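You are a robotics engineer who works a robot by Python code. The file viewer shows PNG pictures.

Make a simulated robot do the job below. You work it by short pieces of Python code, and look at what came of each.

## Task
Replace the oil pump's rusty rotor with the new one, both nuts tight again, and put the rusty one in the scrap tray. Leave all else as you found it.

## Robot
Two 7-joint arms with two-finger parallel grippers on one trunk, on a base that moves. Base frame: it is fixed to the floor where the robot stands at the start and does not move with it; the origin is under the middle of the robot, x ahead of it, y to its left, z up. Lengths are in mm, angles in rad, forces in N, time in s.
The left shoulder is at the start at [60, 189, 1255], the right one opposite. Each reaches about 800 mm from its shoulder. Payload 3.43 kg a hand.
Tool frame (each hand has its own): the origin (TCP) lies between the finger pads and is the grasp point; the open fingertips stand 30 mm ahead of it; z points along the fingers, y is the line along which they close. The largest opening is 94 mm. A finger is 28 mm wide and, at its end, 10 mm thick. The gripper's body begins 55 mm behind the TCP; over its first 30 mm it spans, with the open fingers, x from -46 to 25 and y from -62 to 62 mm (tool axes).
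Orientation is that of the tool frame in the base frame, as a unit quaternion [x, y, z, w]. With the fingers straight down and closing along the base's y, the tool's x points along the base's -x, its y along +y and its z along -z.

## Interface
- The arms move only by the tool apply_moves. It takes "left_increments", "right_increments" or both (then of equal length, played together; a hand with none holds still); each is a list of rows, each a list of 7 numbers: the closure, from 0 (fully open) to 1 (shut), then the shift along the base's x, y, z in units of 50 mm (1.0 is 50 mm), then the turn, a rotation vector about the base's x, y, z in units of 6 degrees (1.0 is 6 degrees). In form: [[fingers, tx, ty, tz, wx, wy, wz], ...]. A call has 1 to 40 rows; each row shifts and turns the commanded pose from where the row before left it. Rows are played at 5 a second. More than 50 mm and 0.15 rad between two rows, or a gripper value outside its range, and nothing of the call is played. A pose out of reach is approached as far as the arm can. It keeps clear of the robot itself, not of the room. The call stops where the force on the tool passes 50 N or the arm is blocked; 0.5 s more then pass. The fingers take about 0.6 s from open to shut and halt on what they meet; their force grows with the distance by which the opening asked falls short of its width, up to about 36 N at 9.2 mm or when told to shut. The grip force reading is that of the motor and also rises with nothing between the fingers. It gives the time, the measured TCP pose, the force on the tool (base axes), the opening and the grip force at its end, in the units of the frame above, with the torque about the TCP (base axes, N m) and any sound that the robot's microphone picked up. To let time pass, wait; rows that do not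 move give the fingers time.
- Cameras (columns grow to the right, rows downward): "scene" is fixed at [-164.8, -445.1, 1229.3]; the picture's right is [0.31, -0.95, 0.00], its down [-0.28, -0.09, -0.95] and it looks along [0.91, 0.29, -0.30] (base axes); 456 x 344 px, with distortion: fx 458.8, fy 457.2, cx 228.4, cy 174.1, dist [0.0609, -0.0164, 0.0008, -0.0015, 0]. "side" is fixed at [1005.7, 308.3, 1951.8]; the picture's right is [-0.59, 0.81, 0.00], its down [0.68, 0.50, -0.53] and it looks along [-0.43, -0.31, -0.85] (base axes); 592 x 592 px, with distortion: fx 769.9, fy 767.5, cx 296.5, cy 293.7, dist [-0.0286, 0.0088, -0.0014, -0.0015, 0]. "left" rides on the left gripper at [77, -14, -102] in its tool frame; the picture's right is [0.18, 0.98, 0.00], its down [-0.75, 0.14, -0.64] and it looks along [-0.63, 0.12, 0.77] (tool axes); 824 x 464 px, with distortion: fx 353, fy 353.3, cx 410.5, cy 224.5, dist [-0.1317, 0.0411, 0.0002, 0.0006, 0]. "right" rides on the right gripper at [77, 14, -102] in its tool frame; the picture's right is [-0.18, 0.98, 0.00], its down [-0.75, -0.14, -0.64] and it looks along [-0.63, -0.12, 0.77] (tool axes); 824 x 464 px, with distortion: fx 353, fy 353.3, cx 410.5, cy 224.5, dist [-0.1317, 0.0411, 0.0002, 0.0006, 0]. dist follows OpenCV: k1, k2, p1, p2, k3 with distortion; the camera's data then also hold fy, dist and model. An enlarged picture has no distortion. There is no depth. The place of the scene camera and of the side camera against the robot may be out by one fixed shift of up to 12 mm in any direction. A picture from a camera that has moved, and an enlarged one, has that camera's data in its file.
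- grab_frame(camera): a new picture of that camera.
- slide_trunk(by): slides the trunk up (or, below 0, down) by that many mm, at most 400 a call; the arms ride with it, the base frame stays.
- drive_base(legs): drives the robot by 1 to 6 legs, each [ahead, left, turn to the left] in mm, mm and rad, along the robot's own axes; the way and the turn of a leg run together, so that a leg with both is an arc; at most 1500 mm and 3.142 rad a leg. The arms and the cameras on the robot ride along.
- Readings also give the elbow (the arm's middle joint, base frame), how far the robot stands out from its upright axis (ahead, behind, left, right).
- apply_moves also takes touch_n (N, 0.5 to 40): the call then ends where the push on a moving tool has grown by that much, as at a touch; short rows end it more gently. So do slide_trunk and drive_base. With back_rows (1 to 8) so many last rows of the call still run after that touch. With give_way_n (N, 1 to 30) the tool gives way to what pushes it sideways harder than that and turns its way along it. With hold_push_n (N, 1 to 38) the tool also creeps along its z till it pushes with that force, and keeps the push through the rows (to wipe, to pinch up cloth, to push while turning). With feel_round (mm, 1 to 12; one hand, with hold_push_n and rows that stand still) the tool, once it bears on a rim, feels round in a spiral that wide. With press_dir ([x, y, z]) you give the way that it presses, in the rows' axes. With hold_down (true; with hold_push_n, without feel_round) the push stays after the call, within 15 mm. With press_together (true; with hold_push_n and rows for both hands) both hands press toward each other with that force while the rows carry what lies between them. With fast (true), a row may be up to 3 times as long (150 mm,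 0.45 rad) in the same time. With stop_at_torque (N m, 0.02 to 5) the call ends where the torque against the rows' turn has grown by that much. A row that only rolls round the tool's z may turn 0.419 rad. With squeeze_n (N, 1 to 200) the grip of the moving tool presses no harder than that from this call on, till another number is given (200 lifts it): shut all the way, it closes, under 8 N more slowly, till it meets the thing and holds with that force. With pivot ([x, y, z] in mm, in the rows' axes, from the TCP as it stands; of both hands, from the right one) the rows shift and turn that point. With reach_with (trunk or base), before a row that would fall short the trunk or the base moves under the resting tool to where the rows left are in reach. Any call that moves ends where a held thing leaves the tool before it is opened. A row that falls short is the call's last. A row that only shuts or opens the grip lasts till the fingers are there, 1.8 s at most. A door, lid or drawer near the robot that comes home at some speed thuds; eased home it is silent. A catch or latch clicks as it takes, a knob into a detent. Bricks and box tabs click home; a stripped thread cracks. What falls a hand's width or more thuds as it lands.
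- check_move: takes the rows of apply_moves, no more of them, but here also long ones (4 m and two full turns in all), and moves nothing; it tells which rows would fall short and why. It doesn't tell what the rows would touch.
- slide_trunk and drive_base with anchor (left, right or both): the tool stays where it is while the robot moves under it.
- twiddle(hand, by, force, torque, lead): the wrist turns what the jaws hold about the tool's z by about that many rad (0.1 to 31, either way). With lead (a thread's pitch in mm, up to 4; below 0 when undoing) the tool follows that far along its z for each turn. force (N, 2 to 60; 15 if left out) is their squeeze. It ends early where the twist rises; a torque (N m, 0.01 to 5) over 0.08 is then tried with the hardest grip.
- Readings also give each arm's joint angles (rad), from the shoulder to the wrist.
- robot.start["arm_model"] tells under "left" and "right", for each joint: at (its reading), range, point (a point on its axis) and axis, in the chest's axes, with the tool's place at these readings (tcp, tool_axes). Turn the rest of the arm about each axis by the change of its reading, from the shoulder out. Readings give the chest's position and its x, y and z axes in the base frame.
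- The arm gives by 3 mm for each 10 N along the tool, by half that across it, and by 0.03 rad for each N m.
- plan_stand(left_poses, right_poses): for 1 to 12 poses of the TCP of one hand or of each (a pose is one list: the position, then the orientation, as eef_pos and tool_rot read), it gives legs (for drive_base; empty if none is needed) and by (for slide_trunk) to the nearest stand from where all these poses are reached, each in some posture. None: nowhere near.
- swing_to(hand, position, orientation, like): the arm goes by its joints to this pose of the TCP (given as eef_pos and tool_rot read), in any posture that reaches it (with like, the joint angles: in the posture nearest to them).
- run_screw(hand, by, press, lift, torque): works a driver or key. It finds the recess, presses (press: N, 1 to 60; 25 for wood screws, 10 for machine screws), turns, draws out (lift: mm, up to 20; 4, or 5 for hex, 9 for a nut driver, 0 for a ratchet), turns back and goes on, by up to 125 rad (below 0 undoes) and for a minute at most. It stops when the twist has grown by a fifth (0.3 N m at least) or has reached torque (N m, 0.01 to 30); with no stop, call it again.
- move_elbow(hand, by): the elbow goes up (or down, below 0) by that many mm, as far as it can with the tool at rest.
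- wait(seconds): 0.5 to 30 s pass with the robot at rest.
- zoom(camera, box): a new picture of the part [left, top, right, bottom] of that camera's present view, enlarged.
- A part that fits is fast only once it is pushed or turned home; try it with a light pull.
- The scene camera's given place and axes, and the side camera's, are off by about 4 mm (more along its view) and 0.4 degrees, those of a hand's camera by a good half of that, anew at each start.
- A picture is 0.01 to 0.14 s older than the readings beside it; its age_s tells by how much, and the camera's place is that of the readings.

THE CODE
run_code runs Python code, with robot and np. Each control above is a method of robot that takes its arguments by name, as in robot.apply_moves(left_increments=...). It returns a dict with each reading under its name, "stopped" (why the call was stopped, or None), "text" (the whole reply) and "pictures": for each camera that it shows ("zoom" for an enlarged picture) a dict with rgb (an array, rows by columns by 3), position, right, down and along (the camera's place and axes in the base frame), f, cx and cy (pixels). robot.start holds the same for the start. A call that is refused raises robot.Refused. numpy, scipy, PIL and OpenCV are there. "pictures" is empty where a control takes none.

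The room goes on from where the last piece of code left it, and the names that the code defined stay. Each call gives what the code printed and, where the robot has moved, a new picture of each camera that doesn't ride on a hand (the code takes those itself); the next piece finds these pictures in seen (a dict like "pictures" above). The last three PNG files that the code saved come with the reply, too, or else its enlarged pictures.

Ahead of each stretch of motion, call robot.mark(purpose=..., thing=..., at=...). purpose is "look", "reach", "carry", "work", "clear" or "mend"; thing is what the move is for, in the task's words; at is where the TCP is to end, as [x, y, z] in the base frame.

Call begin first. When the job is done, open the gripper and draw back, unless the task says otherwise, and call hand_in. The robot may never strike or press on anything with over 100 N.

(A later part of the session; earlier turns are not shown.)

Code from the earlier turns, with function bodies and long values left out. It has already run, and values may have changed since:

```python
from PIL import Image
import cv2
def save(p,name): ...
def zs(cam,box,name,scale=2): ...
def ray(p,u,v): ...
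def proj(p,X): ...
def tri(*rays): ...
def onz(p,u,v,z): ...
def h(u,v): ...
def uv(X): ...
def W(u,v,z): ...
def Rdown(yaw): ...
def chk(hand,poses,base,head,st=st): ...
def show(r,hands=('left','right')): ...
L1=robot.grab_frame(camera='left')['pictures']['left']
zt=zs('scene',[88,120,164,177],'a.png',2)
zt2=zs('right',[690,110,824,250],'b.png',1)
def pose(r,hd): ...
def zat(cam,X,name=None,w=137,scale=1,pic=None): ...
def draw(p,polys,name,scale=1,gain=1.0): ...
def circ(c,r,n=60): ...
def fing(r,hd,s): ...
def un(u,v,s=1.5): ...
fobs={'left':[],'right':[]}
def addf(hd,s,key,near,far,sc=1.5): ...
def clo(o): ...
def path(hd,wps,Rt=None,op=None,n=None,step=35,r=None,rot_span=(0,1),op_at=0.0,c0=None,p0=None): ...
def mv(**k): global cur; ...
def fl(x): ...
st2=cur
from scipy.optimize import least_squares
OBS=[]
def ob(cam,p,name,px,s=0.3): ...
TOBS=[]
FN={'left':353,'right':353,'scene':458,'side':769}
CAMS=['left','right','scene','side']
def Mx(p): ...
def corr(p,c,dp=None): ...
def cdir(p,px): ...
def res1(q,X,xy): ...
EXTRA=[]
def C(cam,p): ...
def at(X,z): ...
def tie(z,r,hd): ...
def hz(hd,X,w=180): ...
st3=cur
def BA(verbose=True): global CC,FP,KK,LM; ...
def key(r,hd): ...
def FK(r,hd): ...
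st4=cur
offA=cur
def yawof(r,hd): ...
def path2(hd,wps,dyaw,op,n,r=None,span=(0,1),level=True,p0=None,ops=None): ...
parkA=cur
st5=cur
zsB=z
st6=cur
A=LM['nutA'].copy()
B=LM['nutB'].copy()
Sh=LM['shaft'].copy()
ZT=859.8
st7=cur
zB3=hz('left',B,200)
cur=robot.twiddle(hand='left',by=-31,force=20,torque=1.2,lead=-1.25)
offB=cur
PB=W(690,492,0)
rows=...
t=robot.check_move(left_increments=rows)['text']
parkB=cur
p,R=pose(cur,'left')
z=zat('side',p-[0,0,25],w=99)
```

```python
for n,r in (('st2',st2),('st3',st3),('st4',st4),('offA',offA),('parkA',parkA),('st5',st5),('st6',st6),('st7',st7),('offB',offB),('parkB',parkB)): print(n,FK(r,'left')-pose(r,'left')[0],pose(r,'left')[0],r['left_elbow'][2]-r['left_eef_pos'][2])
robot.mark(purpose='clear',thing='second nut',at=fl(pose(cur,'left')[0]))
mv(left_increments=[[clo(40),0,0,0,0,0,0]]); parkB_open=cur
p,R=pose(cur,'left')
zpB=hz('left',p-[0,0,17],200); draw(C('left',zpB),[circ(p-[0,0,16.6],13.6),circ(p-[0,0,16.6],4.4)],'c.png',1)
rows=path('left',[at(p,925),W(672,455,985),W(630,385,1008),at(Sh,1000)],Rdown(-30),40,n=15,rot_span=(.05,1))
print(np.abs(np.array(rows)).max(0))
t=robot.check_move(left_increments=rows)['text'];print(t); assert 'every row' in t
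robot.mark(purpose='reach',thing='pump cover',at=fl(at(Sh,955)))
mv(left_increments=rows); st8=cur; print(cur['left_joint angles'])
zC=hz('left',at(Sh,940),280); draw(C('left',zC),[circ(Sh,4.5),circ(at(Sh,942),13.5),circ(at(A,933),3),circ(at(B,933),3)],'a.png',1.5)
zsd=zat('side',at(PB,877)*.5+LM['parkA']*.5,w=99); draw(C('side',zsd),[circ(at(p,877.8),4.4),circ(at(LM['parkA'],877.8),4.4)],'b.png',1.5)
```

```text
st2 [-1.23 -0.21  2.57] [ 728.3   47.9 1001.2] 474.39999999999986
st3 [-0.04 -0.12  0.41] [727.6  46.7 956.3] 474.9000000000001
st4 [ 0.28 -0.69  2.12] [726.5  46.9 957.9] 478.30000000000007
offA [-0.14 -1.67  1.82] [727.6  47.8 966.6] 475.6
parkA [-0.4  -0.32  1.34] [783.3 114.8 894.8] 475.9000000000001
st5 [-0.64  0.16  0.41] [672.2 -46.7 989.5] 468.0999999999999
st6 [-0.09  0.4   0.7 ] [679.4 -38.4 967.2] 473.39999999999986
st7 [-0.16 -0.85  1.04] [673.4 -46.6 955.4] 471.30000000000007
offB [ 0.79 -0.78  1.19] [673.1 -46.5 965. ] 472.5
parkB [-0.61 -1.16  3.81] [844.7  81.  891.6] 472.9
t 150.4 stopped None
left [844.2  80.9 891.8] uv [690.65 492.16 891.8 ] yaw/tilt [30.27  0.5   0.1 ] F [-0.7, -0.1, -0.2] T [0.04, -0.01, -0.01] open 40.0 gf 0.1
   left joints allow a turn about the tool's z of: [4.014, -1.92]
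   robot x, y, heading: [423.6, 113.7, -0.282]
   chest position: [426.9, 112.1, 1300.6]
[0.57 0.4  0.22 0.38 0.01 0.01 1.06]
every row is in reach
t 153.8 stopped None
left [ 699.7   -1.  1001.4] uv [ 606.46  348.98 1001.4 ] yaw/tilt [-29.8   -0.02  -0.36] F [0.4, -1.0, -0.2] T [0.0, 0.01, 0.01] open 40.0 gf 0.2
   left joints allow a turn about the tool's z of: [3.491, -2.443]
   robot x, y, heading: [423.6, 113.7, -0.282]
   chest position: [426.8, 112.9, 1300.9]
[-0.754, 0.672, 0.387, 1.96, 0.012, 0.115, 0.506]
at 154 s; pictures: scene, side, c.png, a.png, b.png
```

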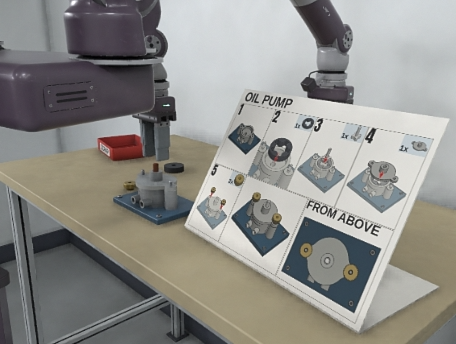

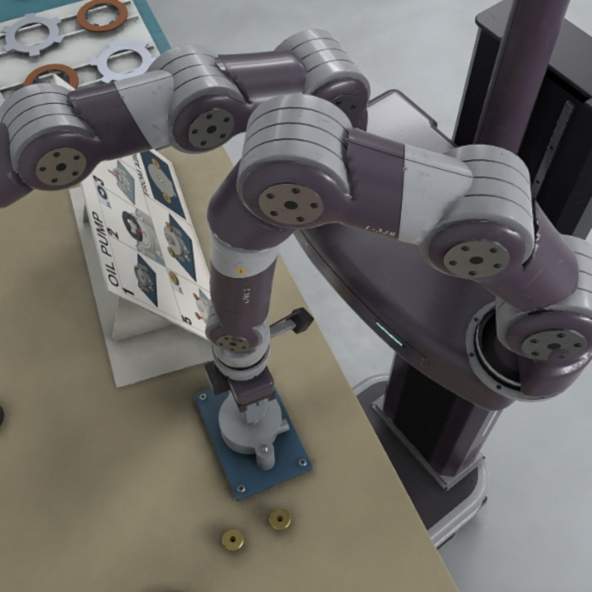

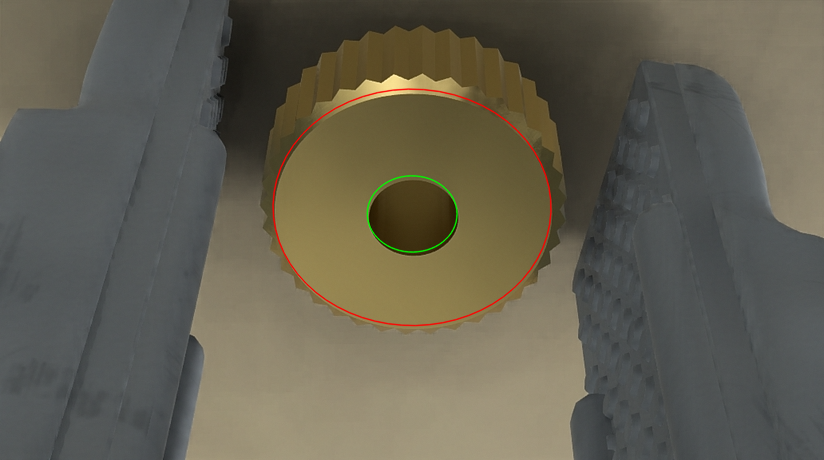

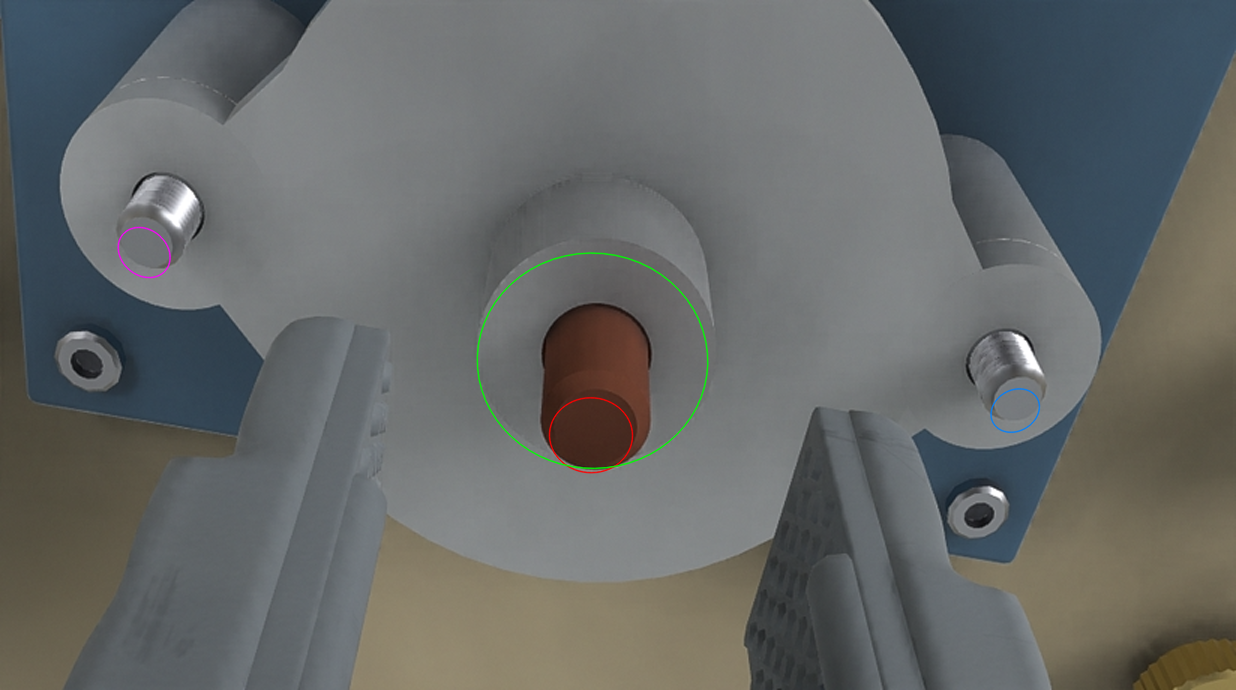

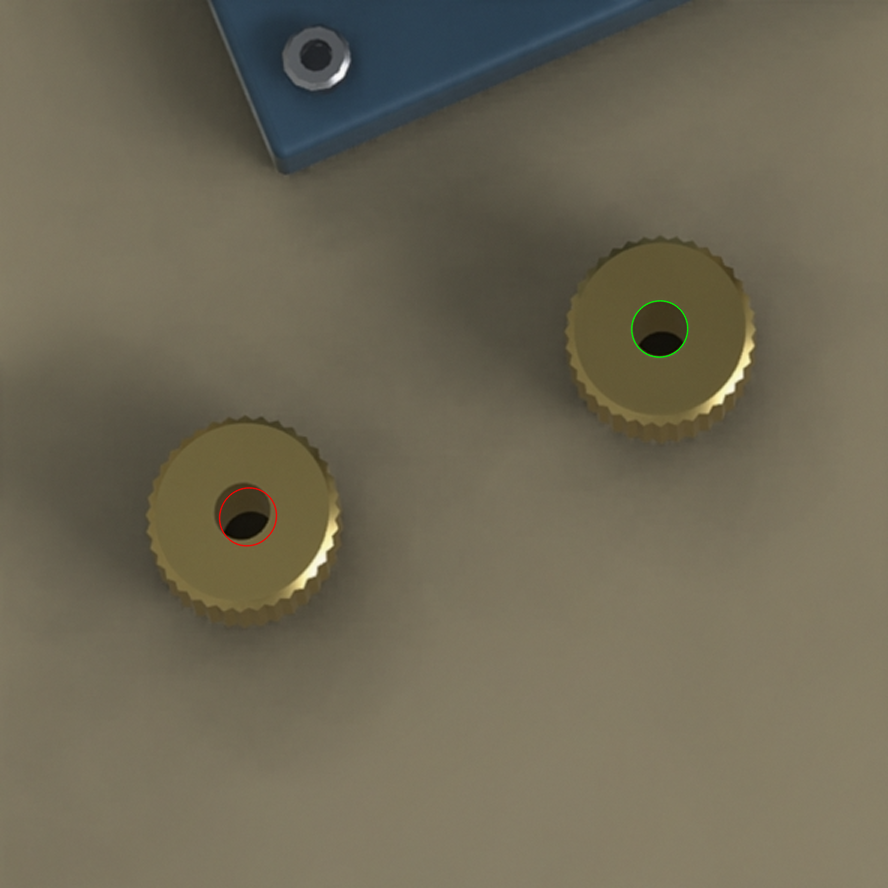

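```python
ob('left',zC,'shaft',un(595,429),.3);ob('left',zC,'studB',un(147.5,241),.25);ob('left',zC,'studA',un(1017,400.5),.25)
ob('left',zC,'s3',un(86,364));ob('left',zC,'s4',un(979,514))
ob('scene',zsB,'studA',un(369,393,2.5));ob('side',zsd,'parkA',un(660,328));ob('side',zsd,'s4',un(316,55))
ob('side',zsd,'parkB',un(243,511));ob('left',zpB,'parkB',(413.5,217.5),.15)
EXTRA.append(lambda L:[*((L['studA']-L['nutA'])[:2]/.1),*((L['studB']-L['nutB'])[:2]/.1),(L['studA'][2]-L['studB'][2])/.05,(L['parkA'][2]-L['parkB'][2])/.05])
PS=np.array([.6,.6,.9,.08,.08,.08])
def BA(verbose=True):
    global CC,LM,FP,KK
    names=sorted({o[2] for o in OBS})
    X0={n:(LM[n] if n in LM else tri(*[ray(o[1],*o[3]) for o in OBS if o[2]==n])[0]) for n in names}
    keys=sorted({(o[0],tuple(o[1]['position'])) for o in OBS if o[0] in('left','right')})
    xy=[cdir(o[1],o[3]) for o in OBS]; fxy={hd:[cdir(f[0],f[4]) for f in fobs[hd]] for hd in fobs}; txy=[cdir(t[1],t[6]) for t in TOBS]
    def unpack(x):
        C={c:x[6*i:6*i+6] for i,c in enumerate(CAMS)};F=x[24:27]
        L={n:X0[n]+x[27+3*i:30+3*i] for i,n in enumerate(names)};k0=27+3*len(names)
        return C,F,L,{k:x[k0+6*i:k0+6*i+6] for i,k in enumerate(keys)}
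    def fc(r,hd,s,xs,F):
        p,R=pose(r,hd);return p+R.apply([xs*(14+F[0]),s*(r[hd+'_opening']/2+F[1]),30+F[2]])
    def f(x):
        C,F,L,K=unpack(x);out=[]
        for o,m in zip(OBS,xy):
            out+=list(res1(corr(o[1],C[o[0]],K.get((o[0],tuple(o[1]['position'])))),L[o[2]],m)*FN[o[0]]/o[4])
        for hd in fobs:
            for (z,r,s,xs,px),m in zip(fobs[hd],fxy[hd]): out+=list(res1(corr(z,C[hd]),fc(r,hd,s,xs,F),m)*353/0.5)
        for (cam,z,r,hd,s,xs,px),m in zip(TOBS,txy): out+=list(res1(corr(z,C[cam]),fc(r,hd,s,xs,F)+K.get(key(r,hd),np.zeros(6))[:3],m)*FN[cam]/0.25)
        for c in CAMS: out+=list(C[c]/(np.array([1.5,1.5,2.5,.17,.17,.17]) if c in('left','right') else np.array([6,6,8,.3,.3,.3])))
        out+=list(F/np.array([.5,1.5,.5]))
        for k in K: out+=list(K[k]/PS)
        for e in EXTRA: out+=list(np.atleast_1d(e(L)))
        return np.array(out)
    s=least_squares(f,np.zeros(27+3*len(names)+6*len(keys)),method='lm',xtol=1e-4,ftol=1e-4)
    dof=len(s.fun)-len(s.x); print('chi2',round(2*s.cost,1),'dof',dof)
    for i,o in enumerate(OBS):
        if np.abs(s.fun[2*i:2*i+2]).max()>2.5: print('big',o[0],o[2],s.fun[2*i:2*i+2])
    assert 2*s.cost<2*dof,'bad fit'
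    CC,FP,LM,KK=unpack(s.x); sd=np.sqrt(np.diag(np.linalg.inv(s.jac.T@s.jac)))
    if verbose:
        for i,c in enumerate(CAMS): print(c,CC[c],sd[6*i:6*i+6])
        for i,n in enumerate(names): print(n,LM[n],sd[27+3*i:30+3*i])
LM['studA']=at(A,933);LM['studB']=at(B,933)
import time;t0=time.time();BA();print(time.time()-t0,KK[key(st8,'left')],KK[key(parkB_open,'left')])
A=LM['nutA'].copy();B=LM['nutB'].copy();Sh=LM['shaft'].copy()
assert np.linalg.norm(Sh[:2]-[700.1,-.4])<1
p0=pose(cur,'left')[0]+KK[key(st8,'left')][:3]
mv(left_increments=path('left',[at(Sh,980),at(Sh,955)],Rdown(-30),37,n=5,p0=p0)); st9=cur
p,R=pose(cur,'left')
zC2=hz('left',at(Sh,935),340); draw(C('left',zC2),[circ(p+R.apply([0,0,p[2]-959]),4.5),circ(p+R.apply([0,0,p[2]-942]),14),circ(LM['studA'],3),circ(LM['studB'],3)],'a.png',1.5)
```

```text
chi2 57.4 dof 105
left [ 1.09  0.81  2.15 -0.12  0.03 -0.09] [0.26 0.41 0.57 0.11 0.09 0.06]
right [ 1.79 -0.12 -0.13  0.08 -0.08 -0.28] [0.32 0.44 0.6  0.12 0.11 0.08]
scene [ 1.26 -4.65  0.1  -0.04 -0.01 -0.15] [2.36 2.68 4.43 0.15 0.13 0.19]
side [-0.74  2.29 -2.18 -0.08 -0.02 -0.13] [3.26 3.46 3.02 0.17 0.16 0.13]
new [ 923.62 -341.33  934.43] [0.9  0.8  1.43]
nutA [726.92  46.77 939.76] [0.26 0.29 0.7 ]
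nutB [673.33 -46.96 939.75] [0.25 0.32 0.7 ]
parkA [782.97 115.14 877.32] [0.44 0.5  0.92]
parkB [843.7   80.27 877.32] [0.52 0.5  0.92]
s1 [696.9   91.64 875.05] [0.55 0.54 0.81]
s2 [619.96 -44.11 875.04] [0.41 0.41 0.81]
s3 [703.33 -91.72 875.05] [0.33 0.44 0.81]
s4 [780.49  43.96 875.06] [0.33 0.33 0.81]
shaft [700.05  -0.23 959.14] [0.29 0.29 0.75]
stand [967.11  80.78 874.24] [0.85 0.5  1.12]
studA [726.94  46.75 932.43] [0.28 0.29 0.75]
studB [673.3  -46.94 932.43] [0.26 0.33 0.75]
1.0259838104248047 [ 0.3  -0.4   0.39 -0.02 -0.07 -0.01] [ 0.26 -0.15  0.15 -0.   -0.01 -0.01]
t 155.2 stopped None
left [699.7  -0.9 955.5] uv [606.41 349.07 955.5 ] yaw/tilt [-30.38   0.25  -0.05] F [0.2, 0.1, 0.0] T [0.02, 0.01, 0.03] open 36.9 gf 0.1
   left joints allow a turn about the tool's z of: [6.283, -5.236]
   robot x, y, heading: [423.6, 113.7, -0.282]
   chest position: [426.8, 112.7, 1300.9]
at 155 s; pictures: scene, side, a.png
```

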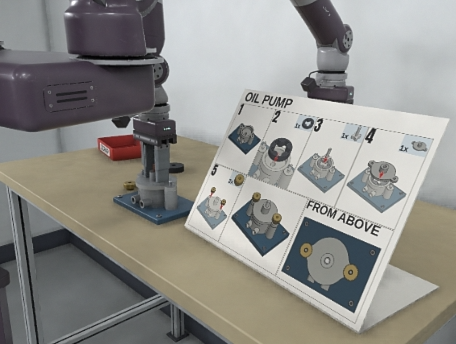

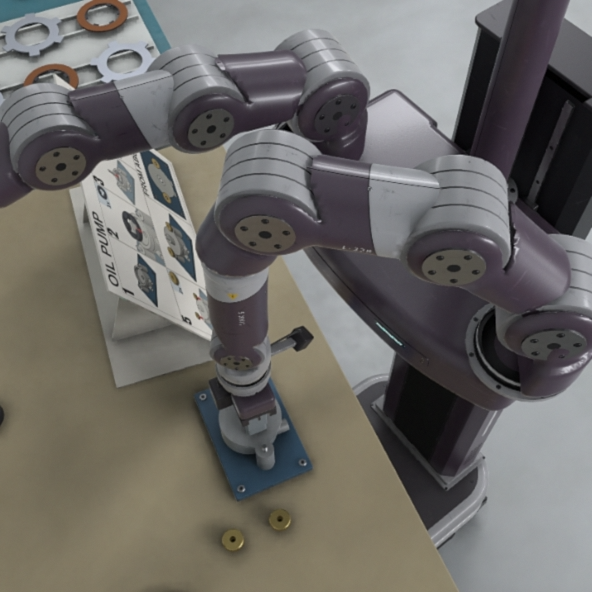

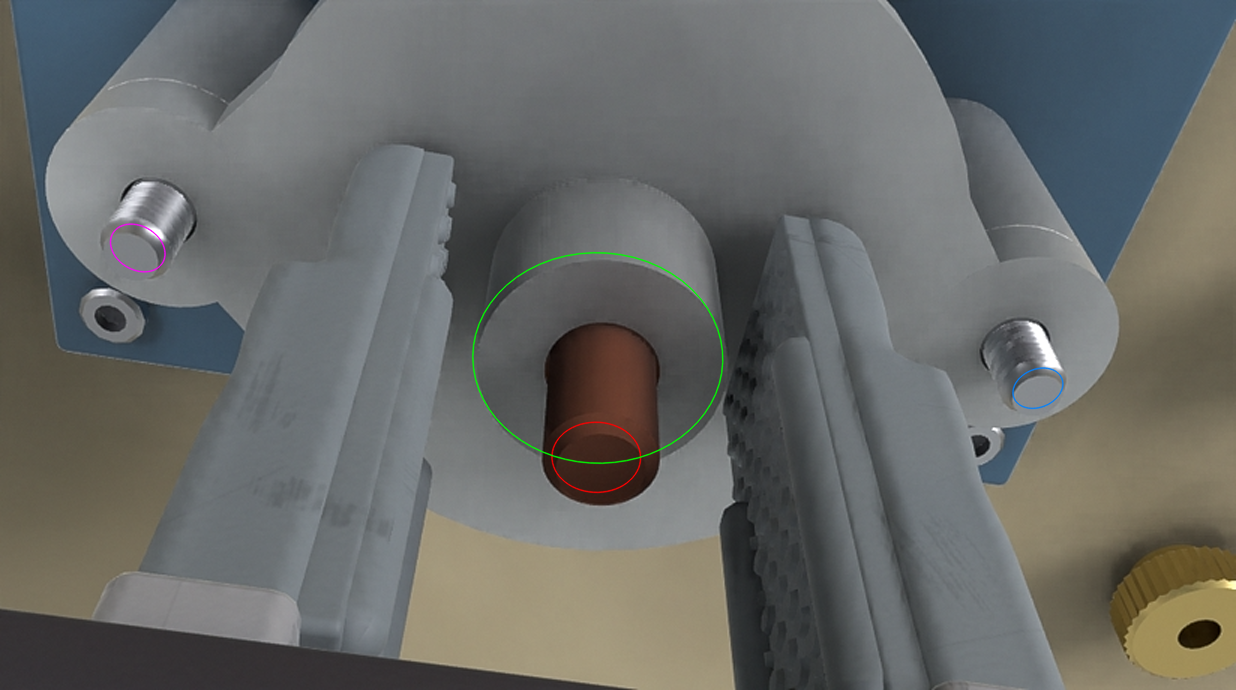

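```python
d=W(.9,.5,-.5)
mv(left_increments=[[1,*[float(x) for x in d/50],0,0,0],[1,0,0,0,0,0,0]],squeeze_n=30); covG=cur
zCG=hz('left',at(Sh,935),340); save(zCG,'c.png')
if cur['left_opening']>29.5 or cur['left_grasp_force']<15:
    cur=robot.wait(seconds=0.5); show(cur,['left']); covG=cur; zCG=hz('left',at(Sh,935),340); save(zCG,'c.png')
assert 24<cur['left_opening']<29.5
PC=W(748,385,0)
robot.mark(purpose='carry',thing='pump cover',at=fl(at(PC,901)))
mv(left_increments=[[1,0,0,dz/50,0,0,0] for dz in [3,4,5,5,5,5,5,5,5,5,5,4]],touch_n=14); covUp=cur; print(cur['left_joint angles'])
zCU=hz('left',at(Sh,980),420); save(zCU,'a.png')
zsU=zat('scene',at(Sh,945),'b.png',w=76,scale=2.5)
```

```text
t 155.7 stopped None
left [700.5  -0.1 953. ] uv [606.7  350.16 953.  ] yaw/tilt [-30.13   0.19   0.17] F [0.8, 0.4, 4.4] T [0.22, -0.1, -0.01] open 27.9 gf 24.4
   left joints allow a turn about the tool's z of: [6.283, -5.236]
   robot x, y, heading: [423.6, 113.7, -0.282]
   chest position: [426.9, 112.8, 1301.0]
t 158.5 stopped None
left [ 701.4   -0.1 1009.8] uv [ 607.48  350.61 1009.8 ] yaw/tilt [-30.38   0.3    0.2 ] F [1.1, 0.0, -2.3] T [-0.02, 0.01, -0.02] open 27.3 gf 28.3
   left joints allow a turn about the tool's z of: [3.491, -2.443]
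   robot x, y, heading: [423.6, 113.7, -0.282]
   chest position: [426.9, 112.9, 1300.9]
[-0.752, 0.644, 0.391, 1.965, 0.012, 0.147, 0.494]
at 159 s; pictures: scene, side, c.png, a.png, b.png
```

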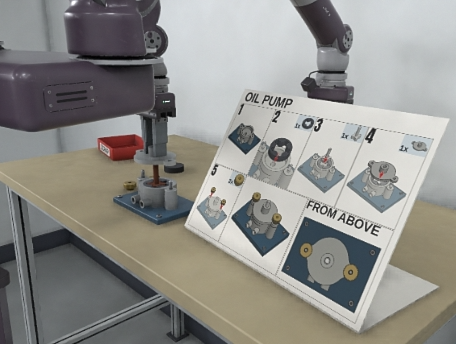

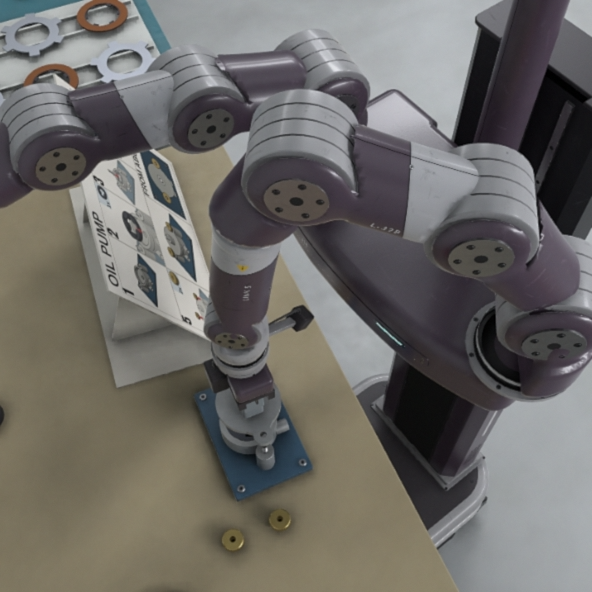

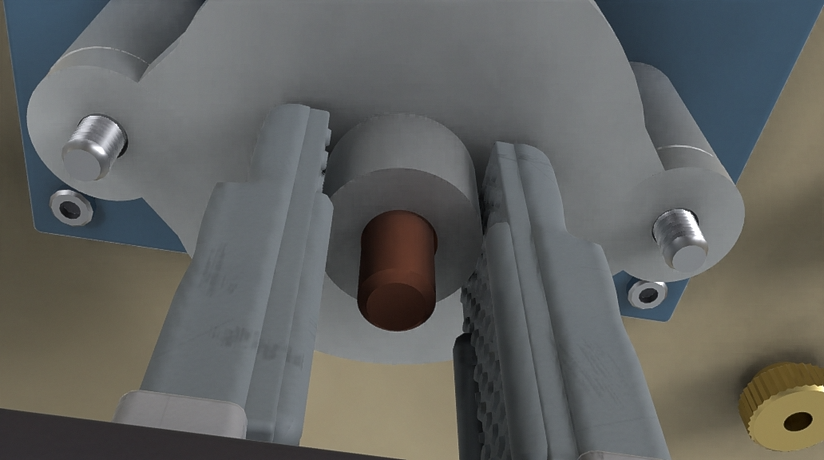

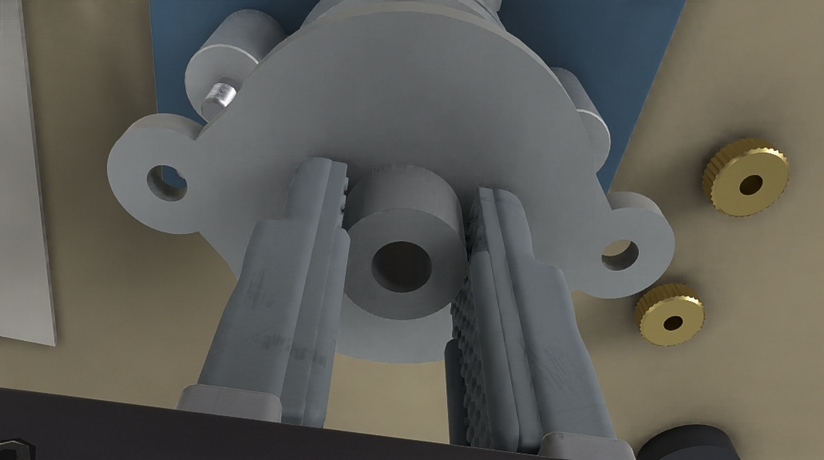

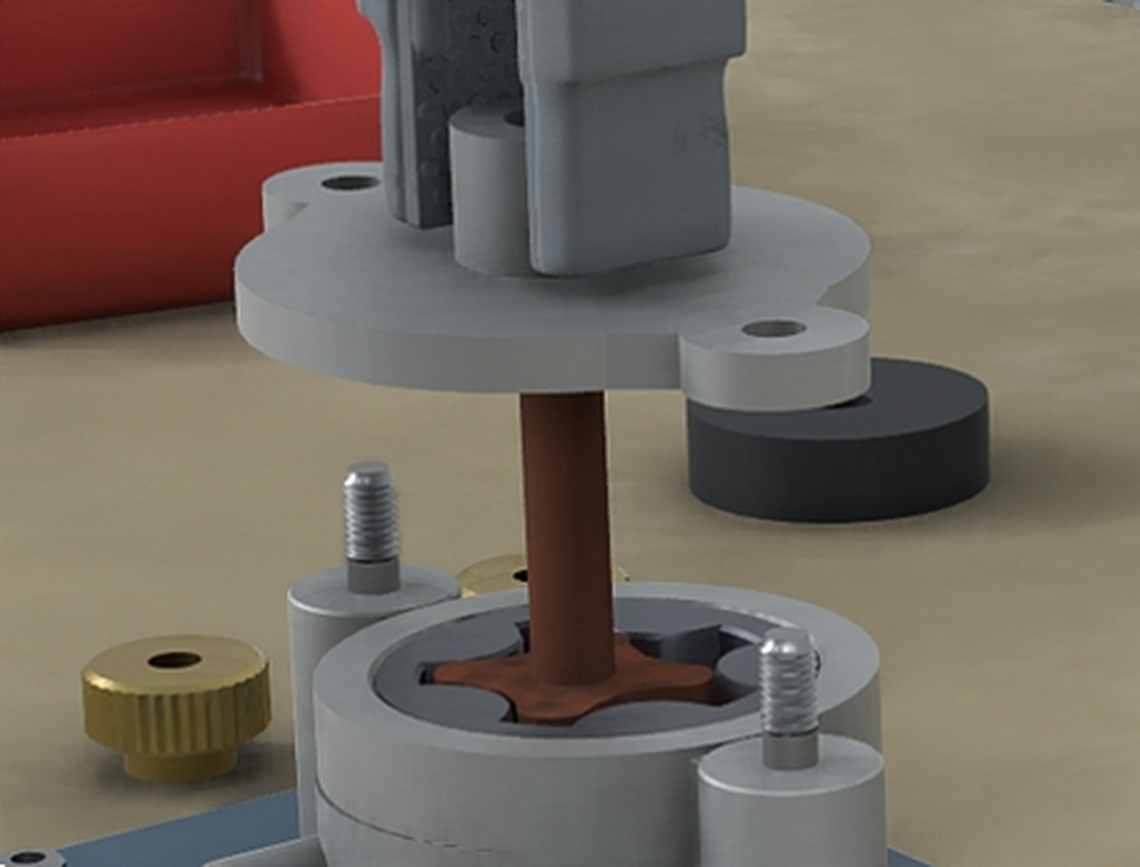

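```python
rows=path('left',[W(650,360,1011),W(715,377,985),at(PC,935),at(PC,904)],None,0,n=12)
t=robot.check_move(left_increments=rows)['text'];print(t); assert 'every row' in t
mv(left_increments=rows); assert not cur['stopped'] and cur['left_ft_force'][2]<0
mv(left_increments=[[1,0,0,-1.2/50,0,0,0]]*8,touch_n=3.5); parkC=cur; print(cur['left_joint angles'])
p,R=pose(cur,'left')
zCP=hz('left',p-[0,0,25],420); save(zCP,'a.png')
```

```text
every row is in reach
t 161.5 stopped None
left [839.6 -40.7 903.7] uv [747.46 384.55 903.7 ] yaw/tilt [-30.27  -0.14   0.08] F [0.2, -0.9, -1.8] T [-0.01, 0.01, 0.01] open 27.3 gf 28.4
   left joints allow a turn about the tool's z of: [3.142, -2.618]
   robot x, y, heading: [423.6, 113.7, -0.282]
   chest position: [426.7, 110.3, 1300.5]
t 163.1 stopped stopped in row 6 (left hand): the force on the tool changed by as much as was asked; the commanded pose now lies on the row's line, as far along as the tool got
left [840.8 -41.1 900.2] uv [748.7  384.81 900.2 ] yaw/tilt [-30.27   0.11   0.03] F [0.7, 0.7, 1.1] T [0.04, 0.11, 0.02] open 27.3 gf 28.3
   left joints allow a turn about the tool's z of: [3.142, -2.618]
   robot x, y, heading: [423.6, 113.7, -0.282]
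   chest position: [426.4, 110.5, 1300.5]
   stopped in row 6 (left hand): the force on the tool changed by as much as was asked; the commanded pose now lies on the row's line, as far along as the tool got
[-0.527, 1.187, 0.253, 1.332, 0.0, 0.37, 0.281]
at 163 s; pictures: scene, side, a.png
```

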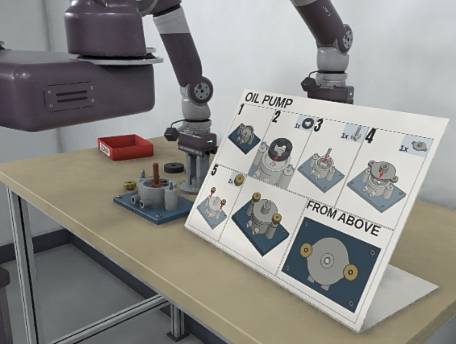

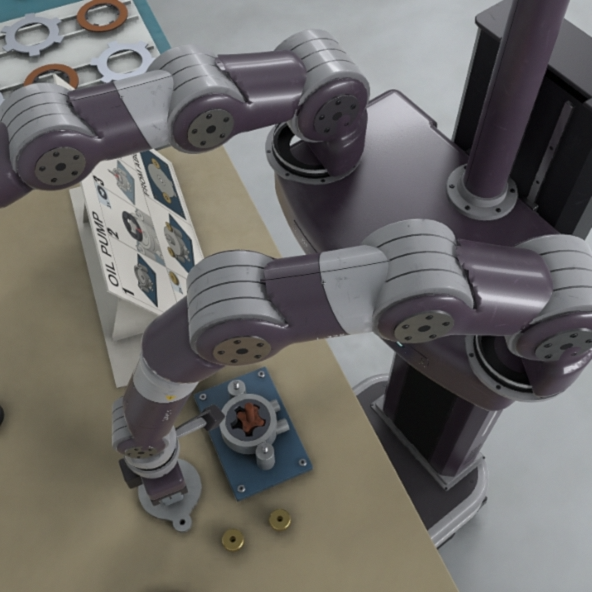

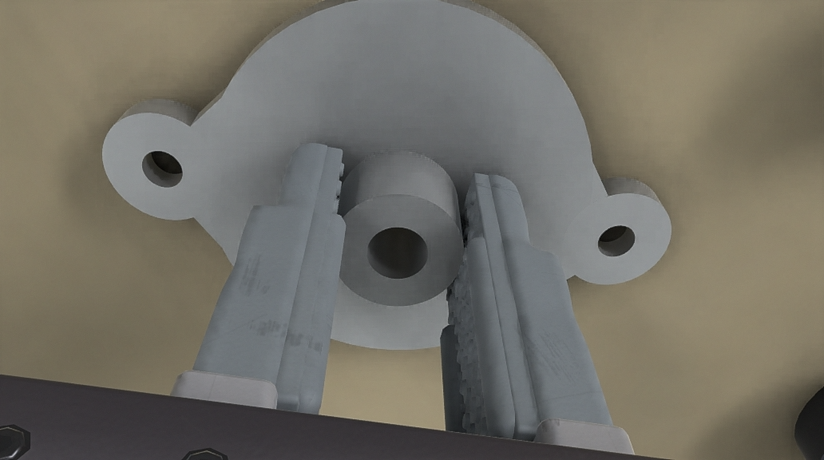

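```python
zRing0=zat('side',at(Sh,914),w=99); draw(C('side',zRing0),[circ(at(Sh,913.5),6),circ(at(Sh,913.5),21),circ(LM['studA'],3),circ(LM['studB'],3)],'a.png',2,1.4)
zRing0s=zat('scene',at(Sh,920),'b.png',w=76,scale=2.5)
zN2=hz('right',at(LM['new'],905),200); stN2=cur; draw(C('right',zN2),[circ(LM['new'],4.5),circ(at(LM['new'],890),21),circ(at(LM['new'],875),28)],'c.png',1.5,1.4)
```

```text
at 163 s; pictures: a.png, b.png, c.png
```

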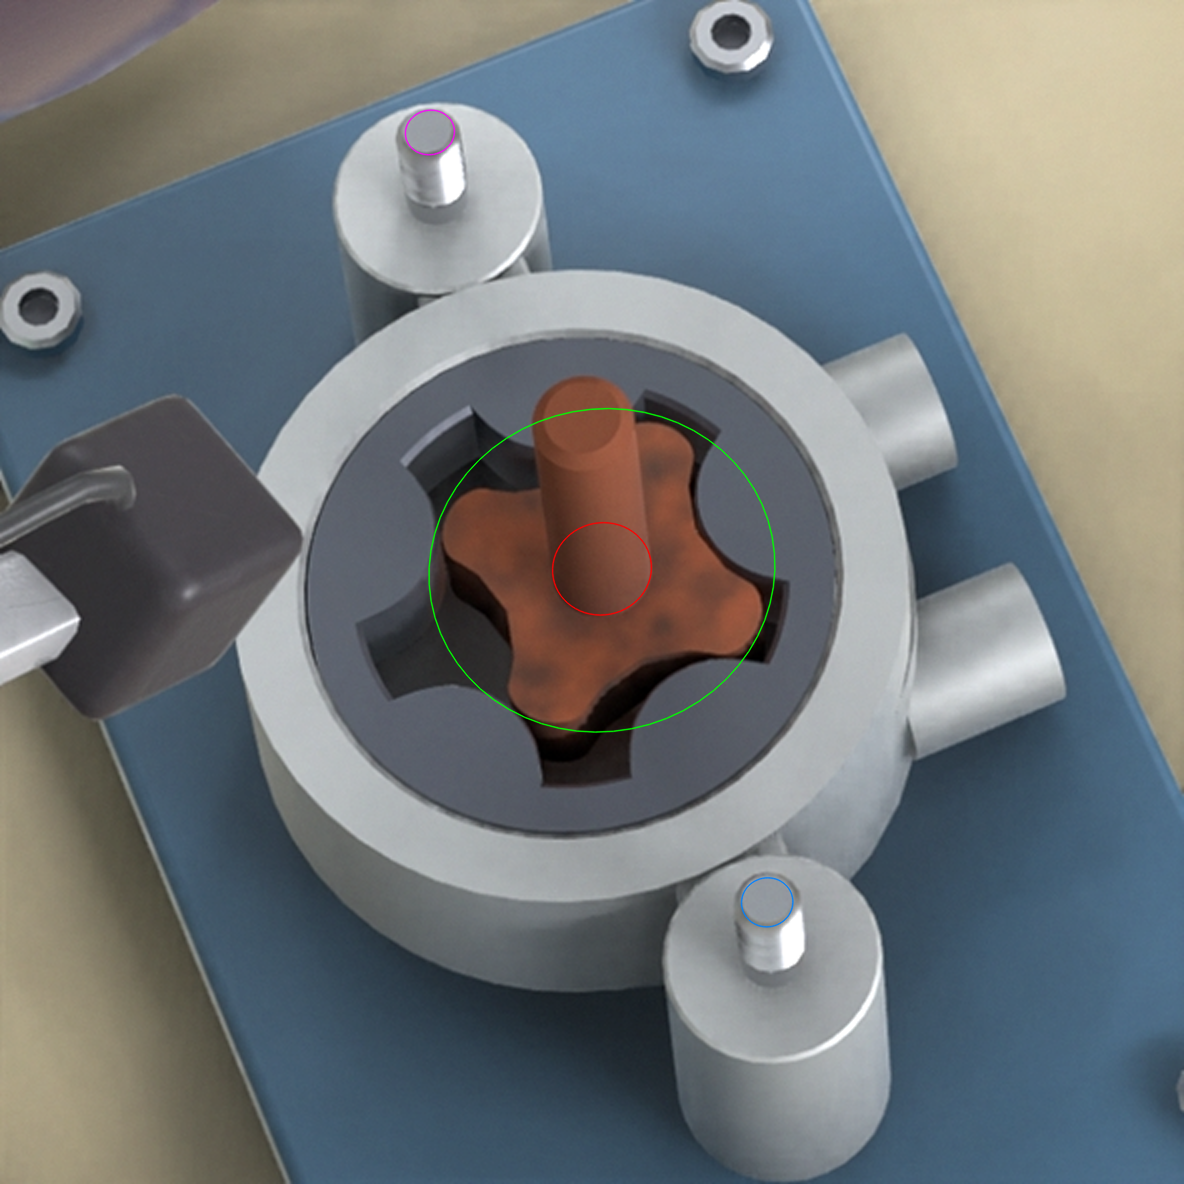

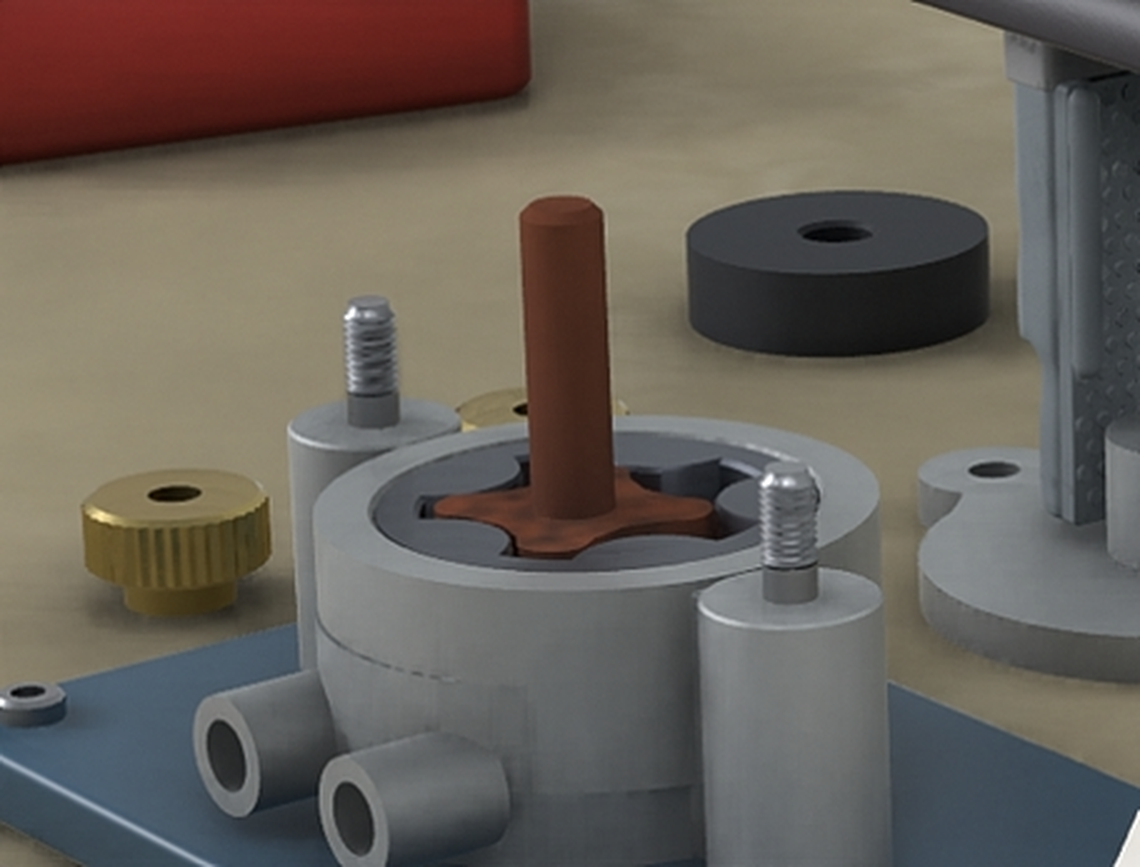

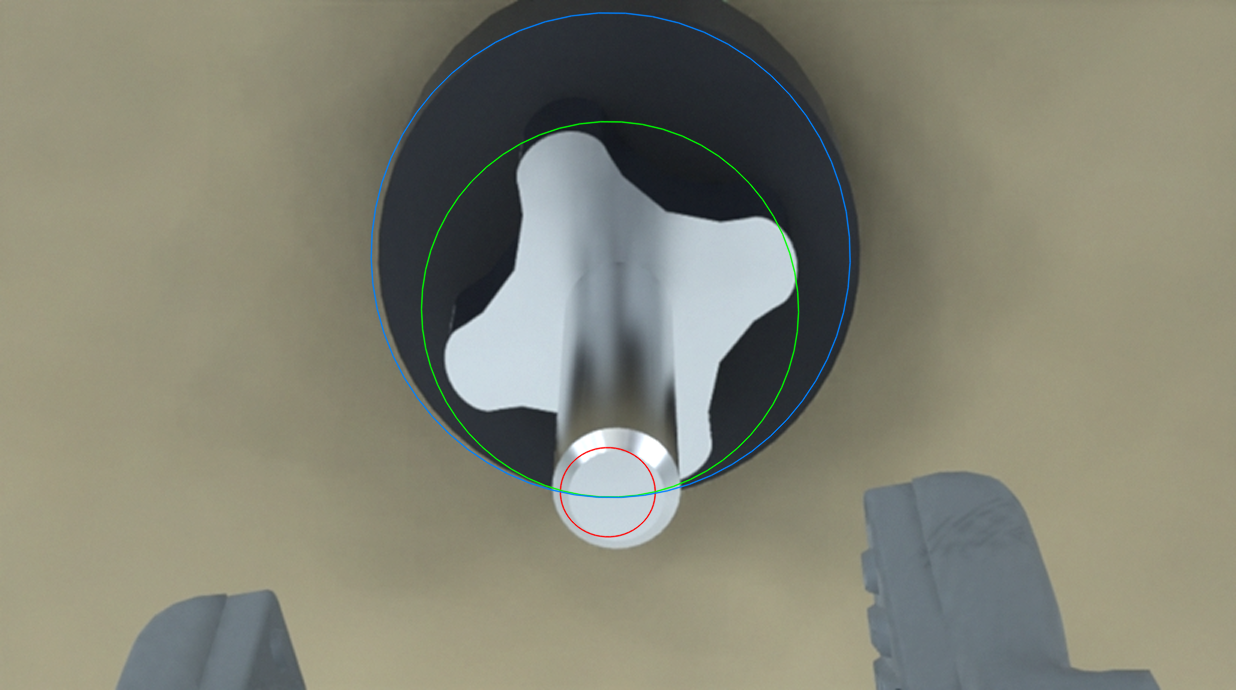

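```python
def rect(p,c,half=35,res=0.1,R=None):
    g=np.arange(-half,half,res); X,Y=np.meshgrid(g,-g)
    P=np.stack([X.ravel(),Y.ravel(),0*X.ravel()],1)
    if R is not None: P=R.apply(P)
    q=proj(p,P+np.array(c)).astype(np.float32)
    return cv2.remap(p['rgb'],q[:,0].reshape(X.shape),q[:,1].reshape(X.shape),cv2.INTER_CUBIC)
def edgepts(mask,half=35,res=0.1):
    cs,_=cv2.findContours(mask.astype(np.uint8),cv2.RETR_EXTERNAL,cv2.CHAIN_APPROX_NONE); c=max(cs,key=cv2.contourArea)[:,0,:].astype(float)
    return np.stack([c[:,0]*res-half,half-c[:,1]*res],1)
imN=rect(C('right',zN2),at(LM['new'],890)); eN=edgepts(imN.mean(2)>85)
imO=rect(C('side',zRing0),at(Sh,913.5)); f=imO.astype(float); eO=edgepts((f[...,0]-f[...,2]>14)&(f[...,0]>48))
kn=np.linspace(0,45,19)
def fold(a): a=np.mod(a,90); return np.minimum(a,90-a)
def rs(x,e,prof):
    d=e-x[:2]; a=fold(np.degrees(np.arctan2(d[:,1],d[:,0]))-x[2]); r=np.hypot(*d.T)
    sl=np.interp(a,kn,np.gradient(prof,np.radians(kn)))/r
    return (r-np.interp(a,kn,prof))/np.sqrt(1+sl**2)
a=np.degrees(np.arctan2(eN[:,1],eN[:,0])); e=eN[(a>10)|(a<-70)]
s=least_squares(lambda x:np.r_[rs(x,e,x[3:]),np.diff(x[3:],2)*.3],np.r_[0,0,-12,16.5+4*np.cos(np.radians(kn*4))],loss='soft_l1',f_scale=.1)
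PROF=s.x[3:];print('new',s.x[:3],PROF,np.median(np.abs(s.fun))); newfit=s.x[:3]
a=np.degrees(np.arctan2(eO[:,1],eO[:,0])); e=eO[(a>-95)|(a<-170)]
best=min((least_squares(lambda x:rs(x,e,PROF),[0,0,a0],loss='cauchy',f_scale=.2) for a0 in (0,30,60)),key=lambda s:s.cost);print('old',best.x,np.median(np.abs(best.fun))); oldfit=best.x
def lobes(c,ang):
    a=np.arange(0,361,2.5); r=np.interp(fold(a),kn,PROF); a=np.radians(a+ang); return np.array(c)+np.stack([r*np.cos(a),r*np.sin(a),0*r],1)
def drawrect(im,polys,half=35,res=.1):
    im=np.ascontiguousarray(im.copy())
    for i,P in enumerate(polys): cv2.polylines(im,[np.round(np.stack([(P[:,0]+half)/res,(half-P[:,1])/res],1)*16).astype(np.int32)],False,[(0,255,0),(255,0,255),(0,200,255)][i%3],1,cv2.LINE_AA,4)
    return im
Image.fromarray(np.hstack([drawrect(imN,[lobes([*newfit[:2],0],newfit[2])]),drawrect(imO,[lobes([*oldfit[:2],0],oldfit[2])])])).save('a.png')
```

```text
new [  0.01  -4.64 -41.51] [-39.93 -11.54 118.1   95.15  14.9   42.46  46.66  20.41  19.95  48.56
  57.43  -0.16  17.99  34.19  23.39  15.84  34.2   30.13  -8.29] 1.2639603136622364
old [-0.04 -0.08 60.03] 0.7661908123004562
at 163 s; pictures: a.png
```

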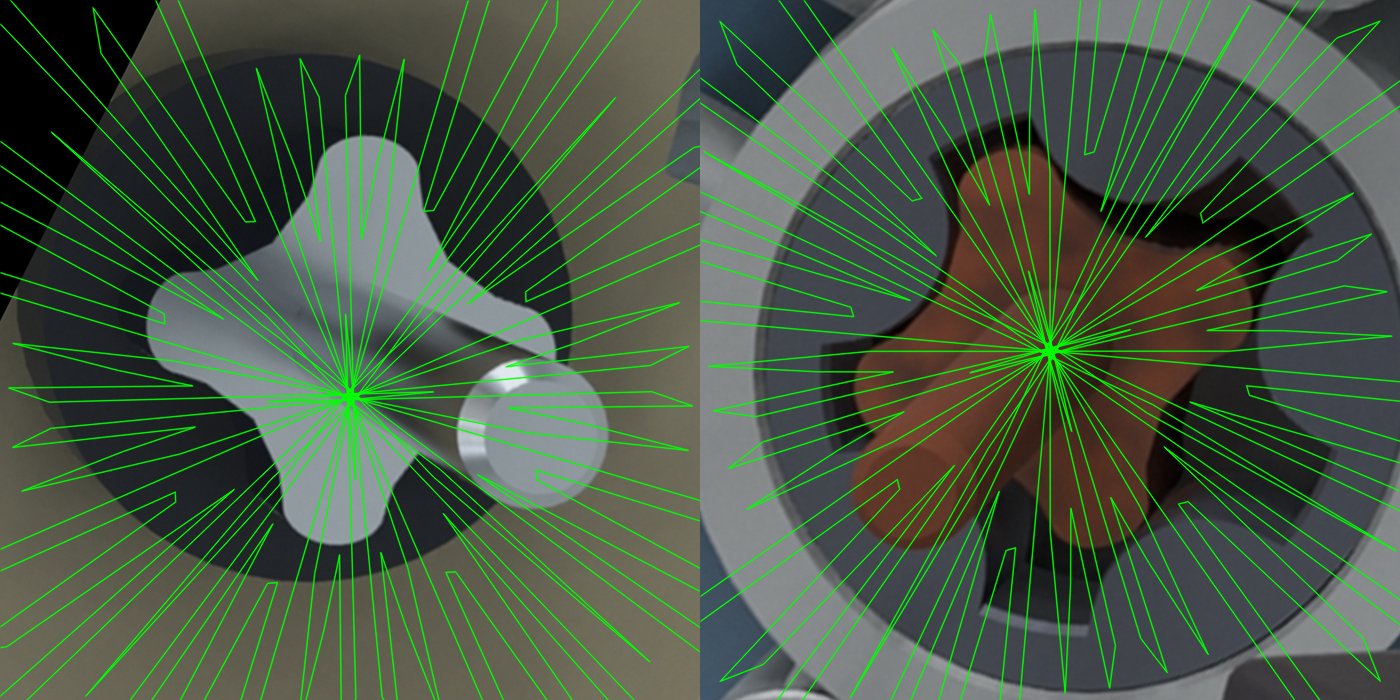

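```python
g=np.arange(-35,35,.1);GX,GY=np.meshgrid(g,-g);GR=np.hypot(GX,GY)
eN=edgepts((imN.mean(2)>62)&(GR<22.3)&(imN[...,2]>=imN[...,0]))
a=np.degrees(np.arctan2(eN[:,1],eN[:,0])); e=eN[(a>10)|(a<-65)]
P0=16.5+4*np.cos(np.radians(kn*4))
def rs(x,e,prof,w=None):
    d=e-x[:2]; a=fold(np.degrees(np.arctan2(d[:,1],d[:,0]))-x[2]); r=np.hypot(*d.T)
    sl=np.interp(a,kn,np.gradient(prof if w is None else w,np.radians(kn)))/r
    return (r-np.interp(a,kn,prof))/np.sqrt(1+sl**2)
s=least_squares(lambda x:np.r_[rs(x,e,x[3:],P0),np.diff(x[3:],2)*.5],np.r_[0,1,-5,P0],loss='soft_l1',f_scale=.2)
PROF=s.x[3:];print('new',s.x[:3],PROF,np.median(np.abs(s.fun))); newfit=s.x[:3]
a=np.degrees(np.arctan2(eO[:,1],eO[:,0])); e=eO[(a>-100)|(a<-165)]
best=min((least_squares(lambda x:rs(x,e,PROF),[0,0,a0],loss='cauchy',f_scale=.2) for a0 in (5,10,15)),key=lambda s:s.cost);print('old',best.x,np.median(np.abs(best.fun))); oldfit=best.x
Image.fromarray(np.hstack([drawrect(imN,[lobes([*newfit[:2],0],newfit[2])]),drawrect(imO,[lobes([*oldfit[:2],0],oldfit[2])])])).save('a.png')
tc=[onz(C('right',zt2),u,v,897) for u,v in [(410,357),(692,431),(712,96)]]+[onz(C('left',L1),617,229,897)]
print([uv(x) for x in tc]); TR=np.mean(tc,0); print(TR,uv(TR))
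print(tri(ray(C('right',zt2),410,357),ray(C('scene',zt),*h(778,290))),tri(ray(C('right',zt2),712,96),ray(C('scene',zt),*h(290,350))))
```

```text
new [ 0.14  0.86 -6.16] [20.6  20.55 20.43 20.19 19.87 19.34 18.65 17.3  16.11 15.19 14.67 14.27
 13.95 13.65 13.38 13.12 12.93 12.76 12.61] 0.08179340103289584
old [ 0.31  0.32 15.99] 0.10594969316925008
[array([841.97, 727.68, 897.  ]), array([876.53, 889.74, 897.  ]), array([716.84, 754.57, 897.  ]), array([751.16, 909.53, 897.  ])]
[1100.09  312.16  897.  ] [796.62 820.38 897.  ]
(array([1091.81,  208.23,  897.99]), [0.23, 0.23]) (array([997.07, 293.53, 898.02]), [0.43, 0.43])
at 163 s; pictures: a.png
```

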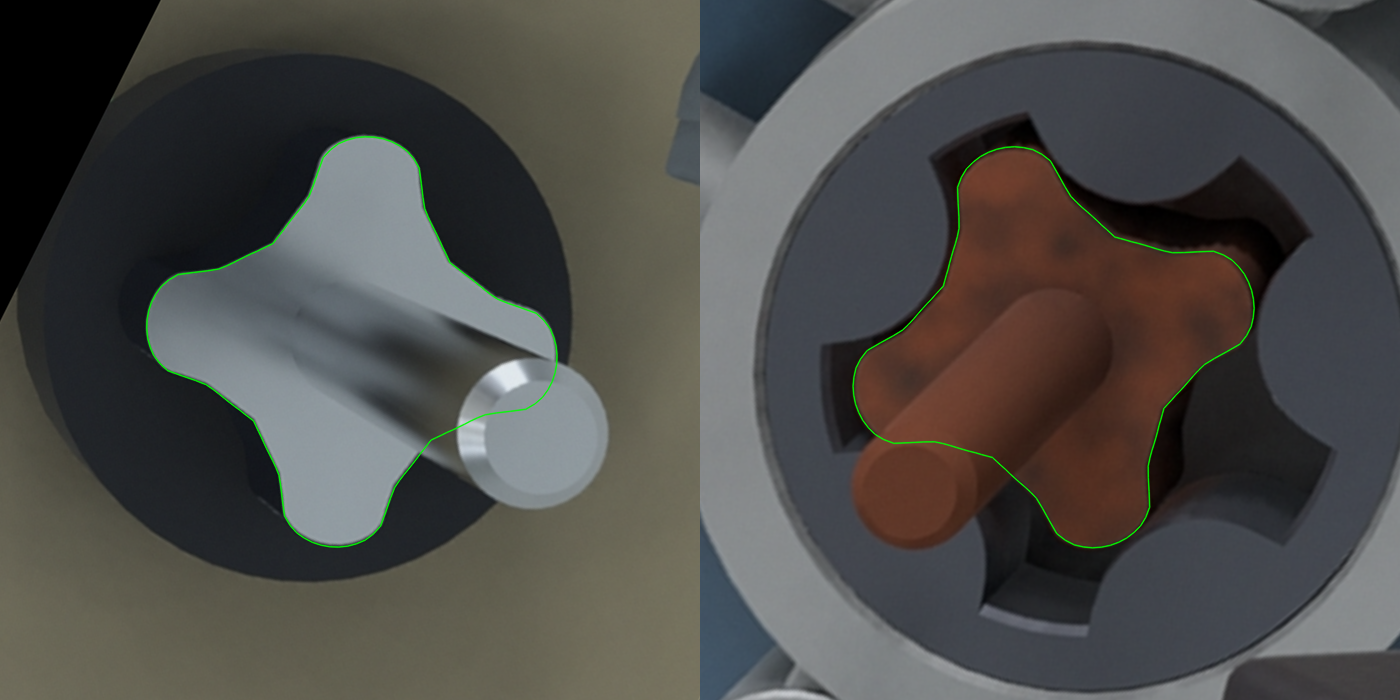

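```python
robot.mark(purpose='clear',thing='pump cover',at=fl(pose(cur,'left')[0]))
mv(left_increments=[[clo(37),0,0,0,0,0,0]]); parkC_open=cur
p,R=pose(cur,'left'); zCP2=hz('left',p-[0,0,25],420)
rows=path('left',[at(p,930),W(720,378,985),W(650,360,1008),at(Sh,998)],Rdown(-30),37,n=11)
t=robot.check_move(left_increments=rows)['text'];print(t); assert 'every row' in t
robot.mark(purpose='reach',thing='rusty rotor',at=fl(at(Sh,952)))
mv(left_increments=rows); st10=cur; print(cur['left_joint angles'])
p,R=pose(cur,'left')
zO=hz('left',at(Sh,935),280); draw(C('left',zO),[circ(p+R.apply([0,0,p[2]-959]),4.5),lobes(at(Sh,913.5),16),circ(LM['studA'],3),circ(LM['studB'],3)],'a.png',1.5)
```

```text
t 163.6 stopped None
left [840.7 -41.1 900.7] uv [748.62 384.76 900.7 ] yaw/tilt [-30.27   0.08   0.14] F [0.3, 0.8, -0.7] T [0.0, 0.01, 0.03] open 37.6 gf 0.1
   left joints allow a turn about the tool's z of: [3.142, -2.618]
   robot x, y, heading: [423.6, 113.7, -0.282]
   chest position: [426.5, 110.4, 1300.5]
every row is in reach
t 166.2 stopped None
left [699.5  -1.4 998.2] uv [606.48 348.54 998.2 ] yaw/tilt [-29.8   -0.25   0.05] F [-0.6, 0.2, 0.2] T [0.02, 0.0, 0.02] open 37.6 gf 0.2
   left joints allow a turn about the tool's z of: [3.491, -2.443]
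   robot x, y, heading: [423.6, 113.7, -0.282]
   chest position: [426.1, 112.3, 1301.1]
[-0.757, 0.649, 0.45, 1.92, -0.026, 0.119, 0.546]
at 166 s; pictures: scene, side, a.png
```

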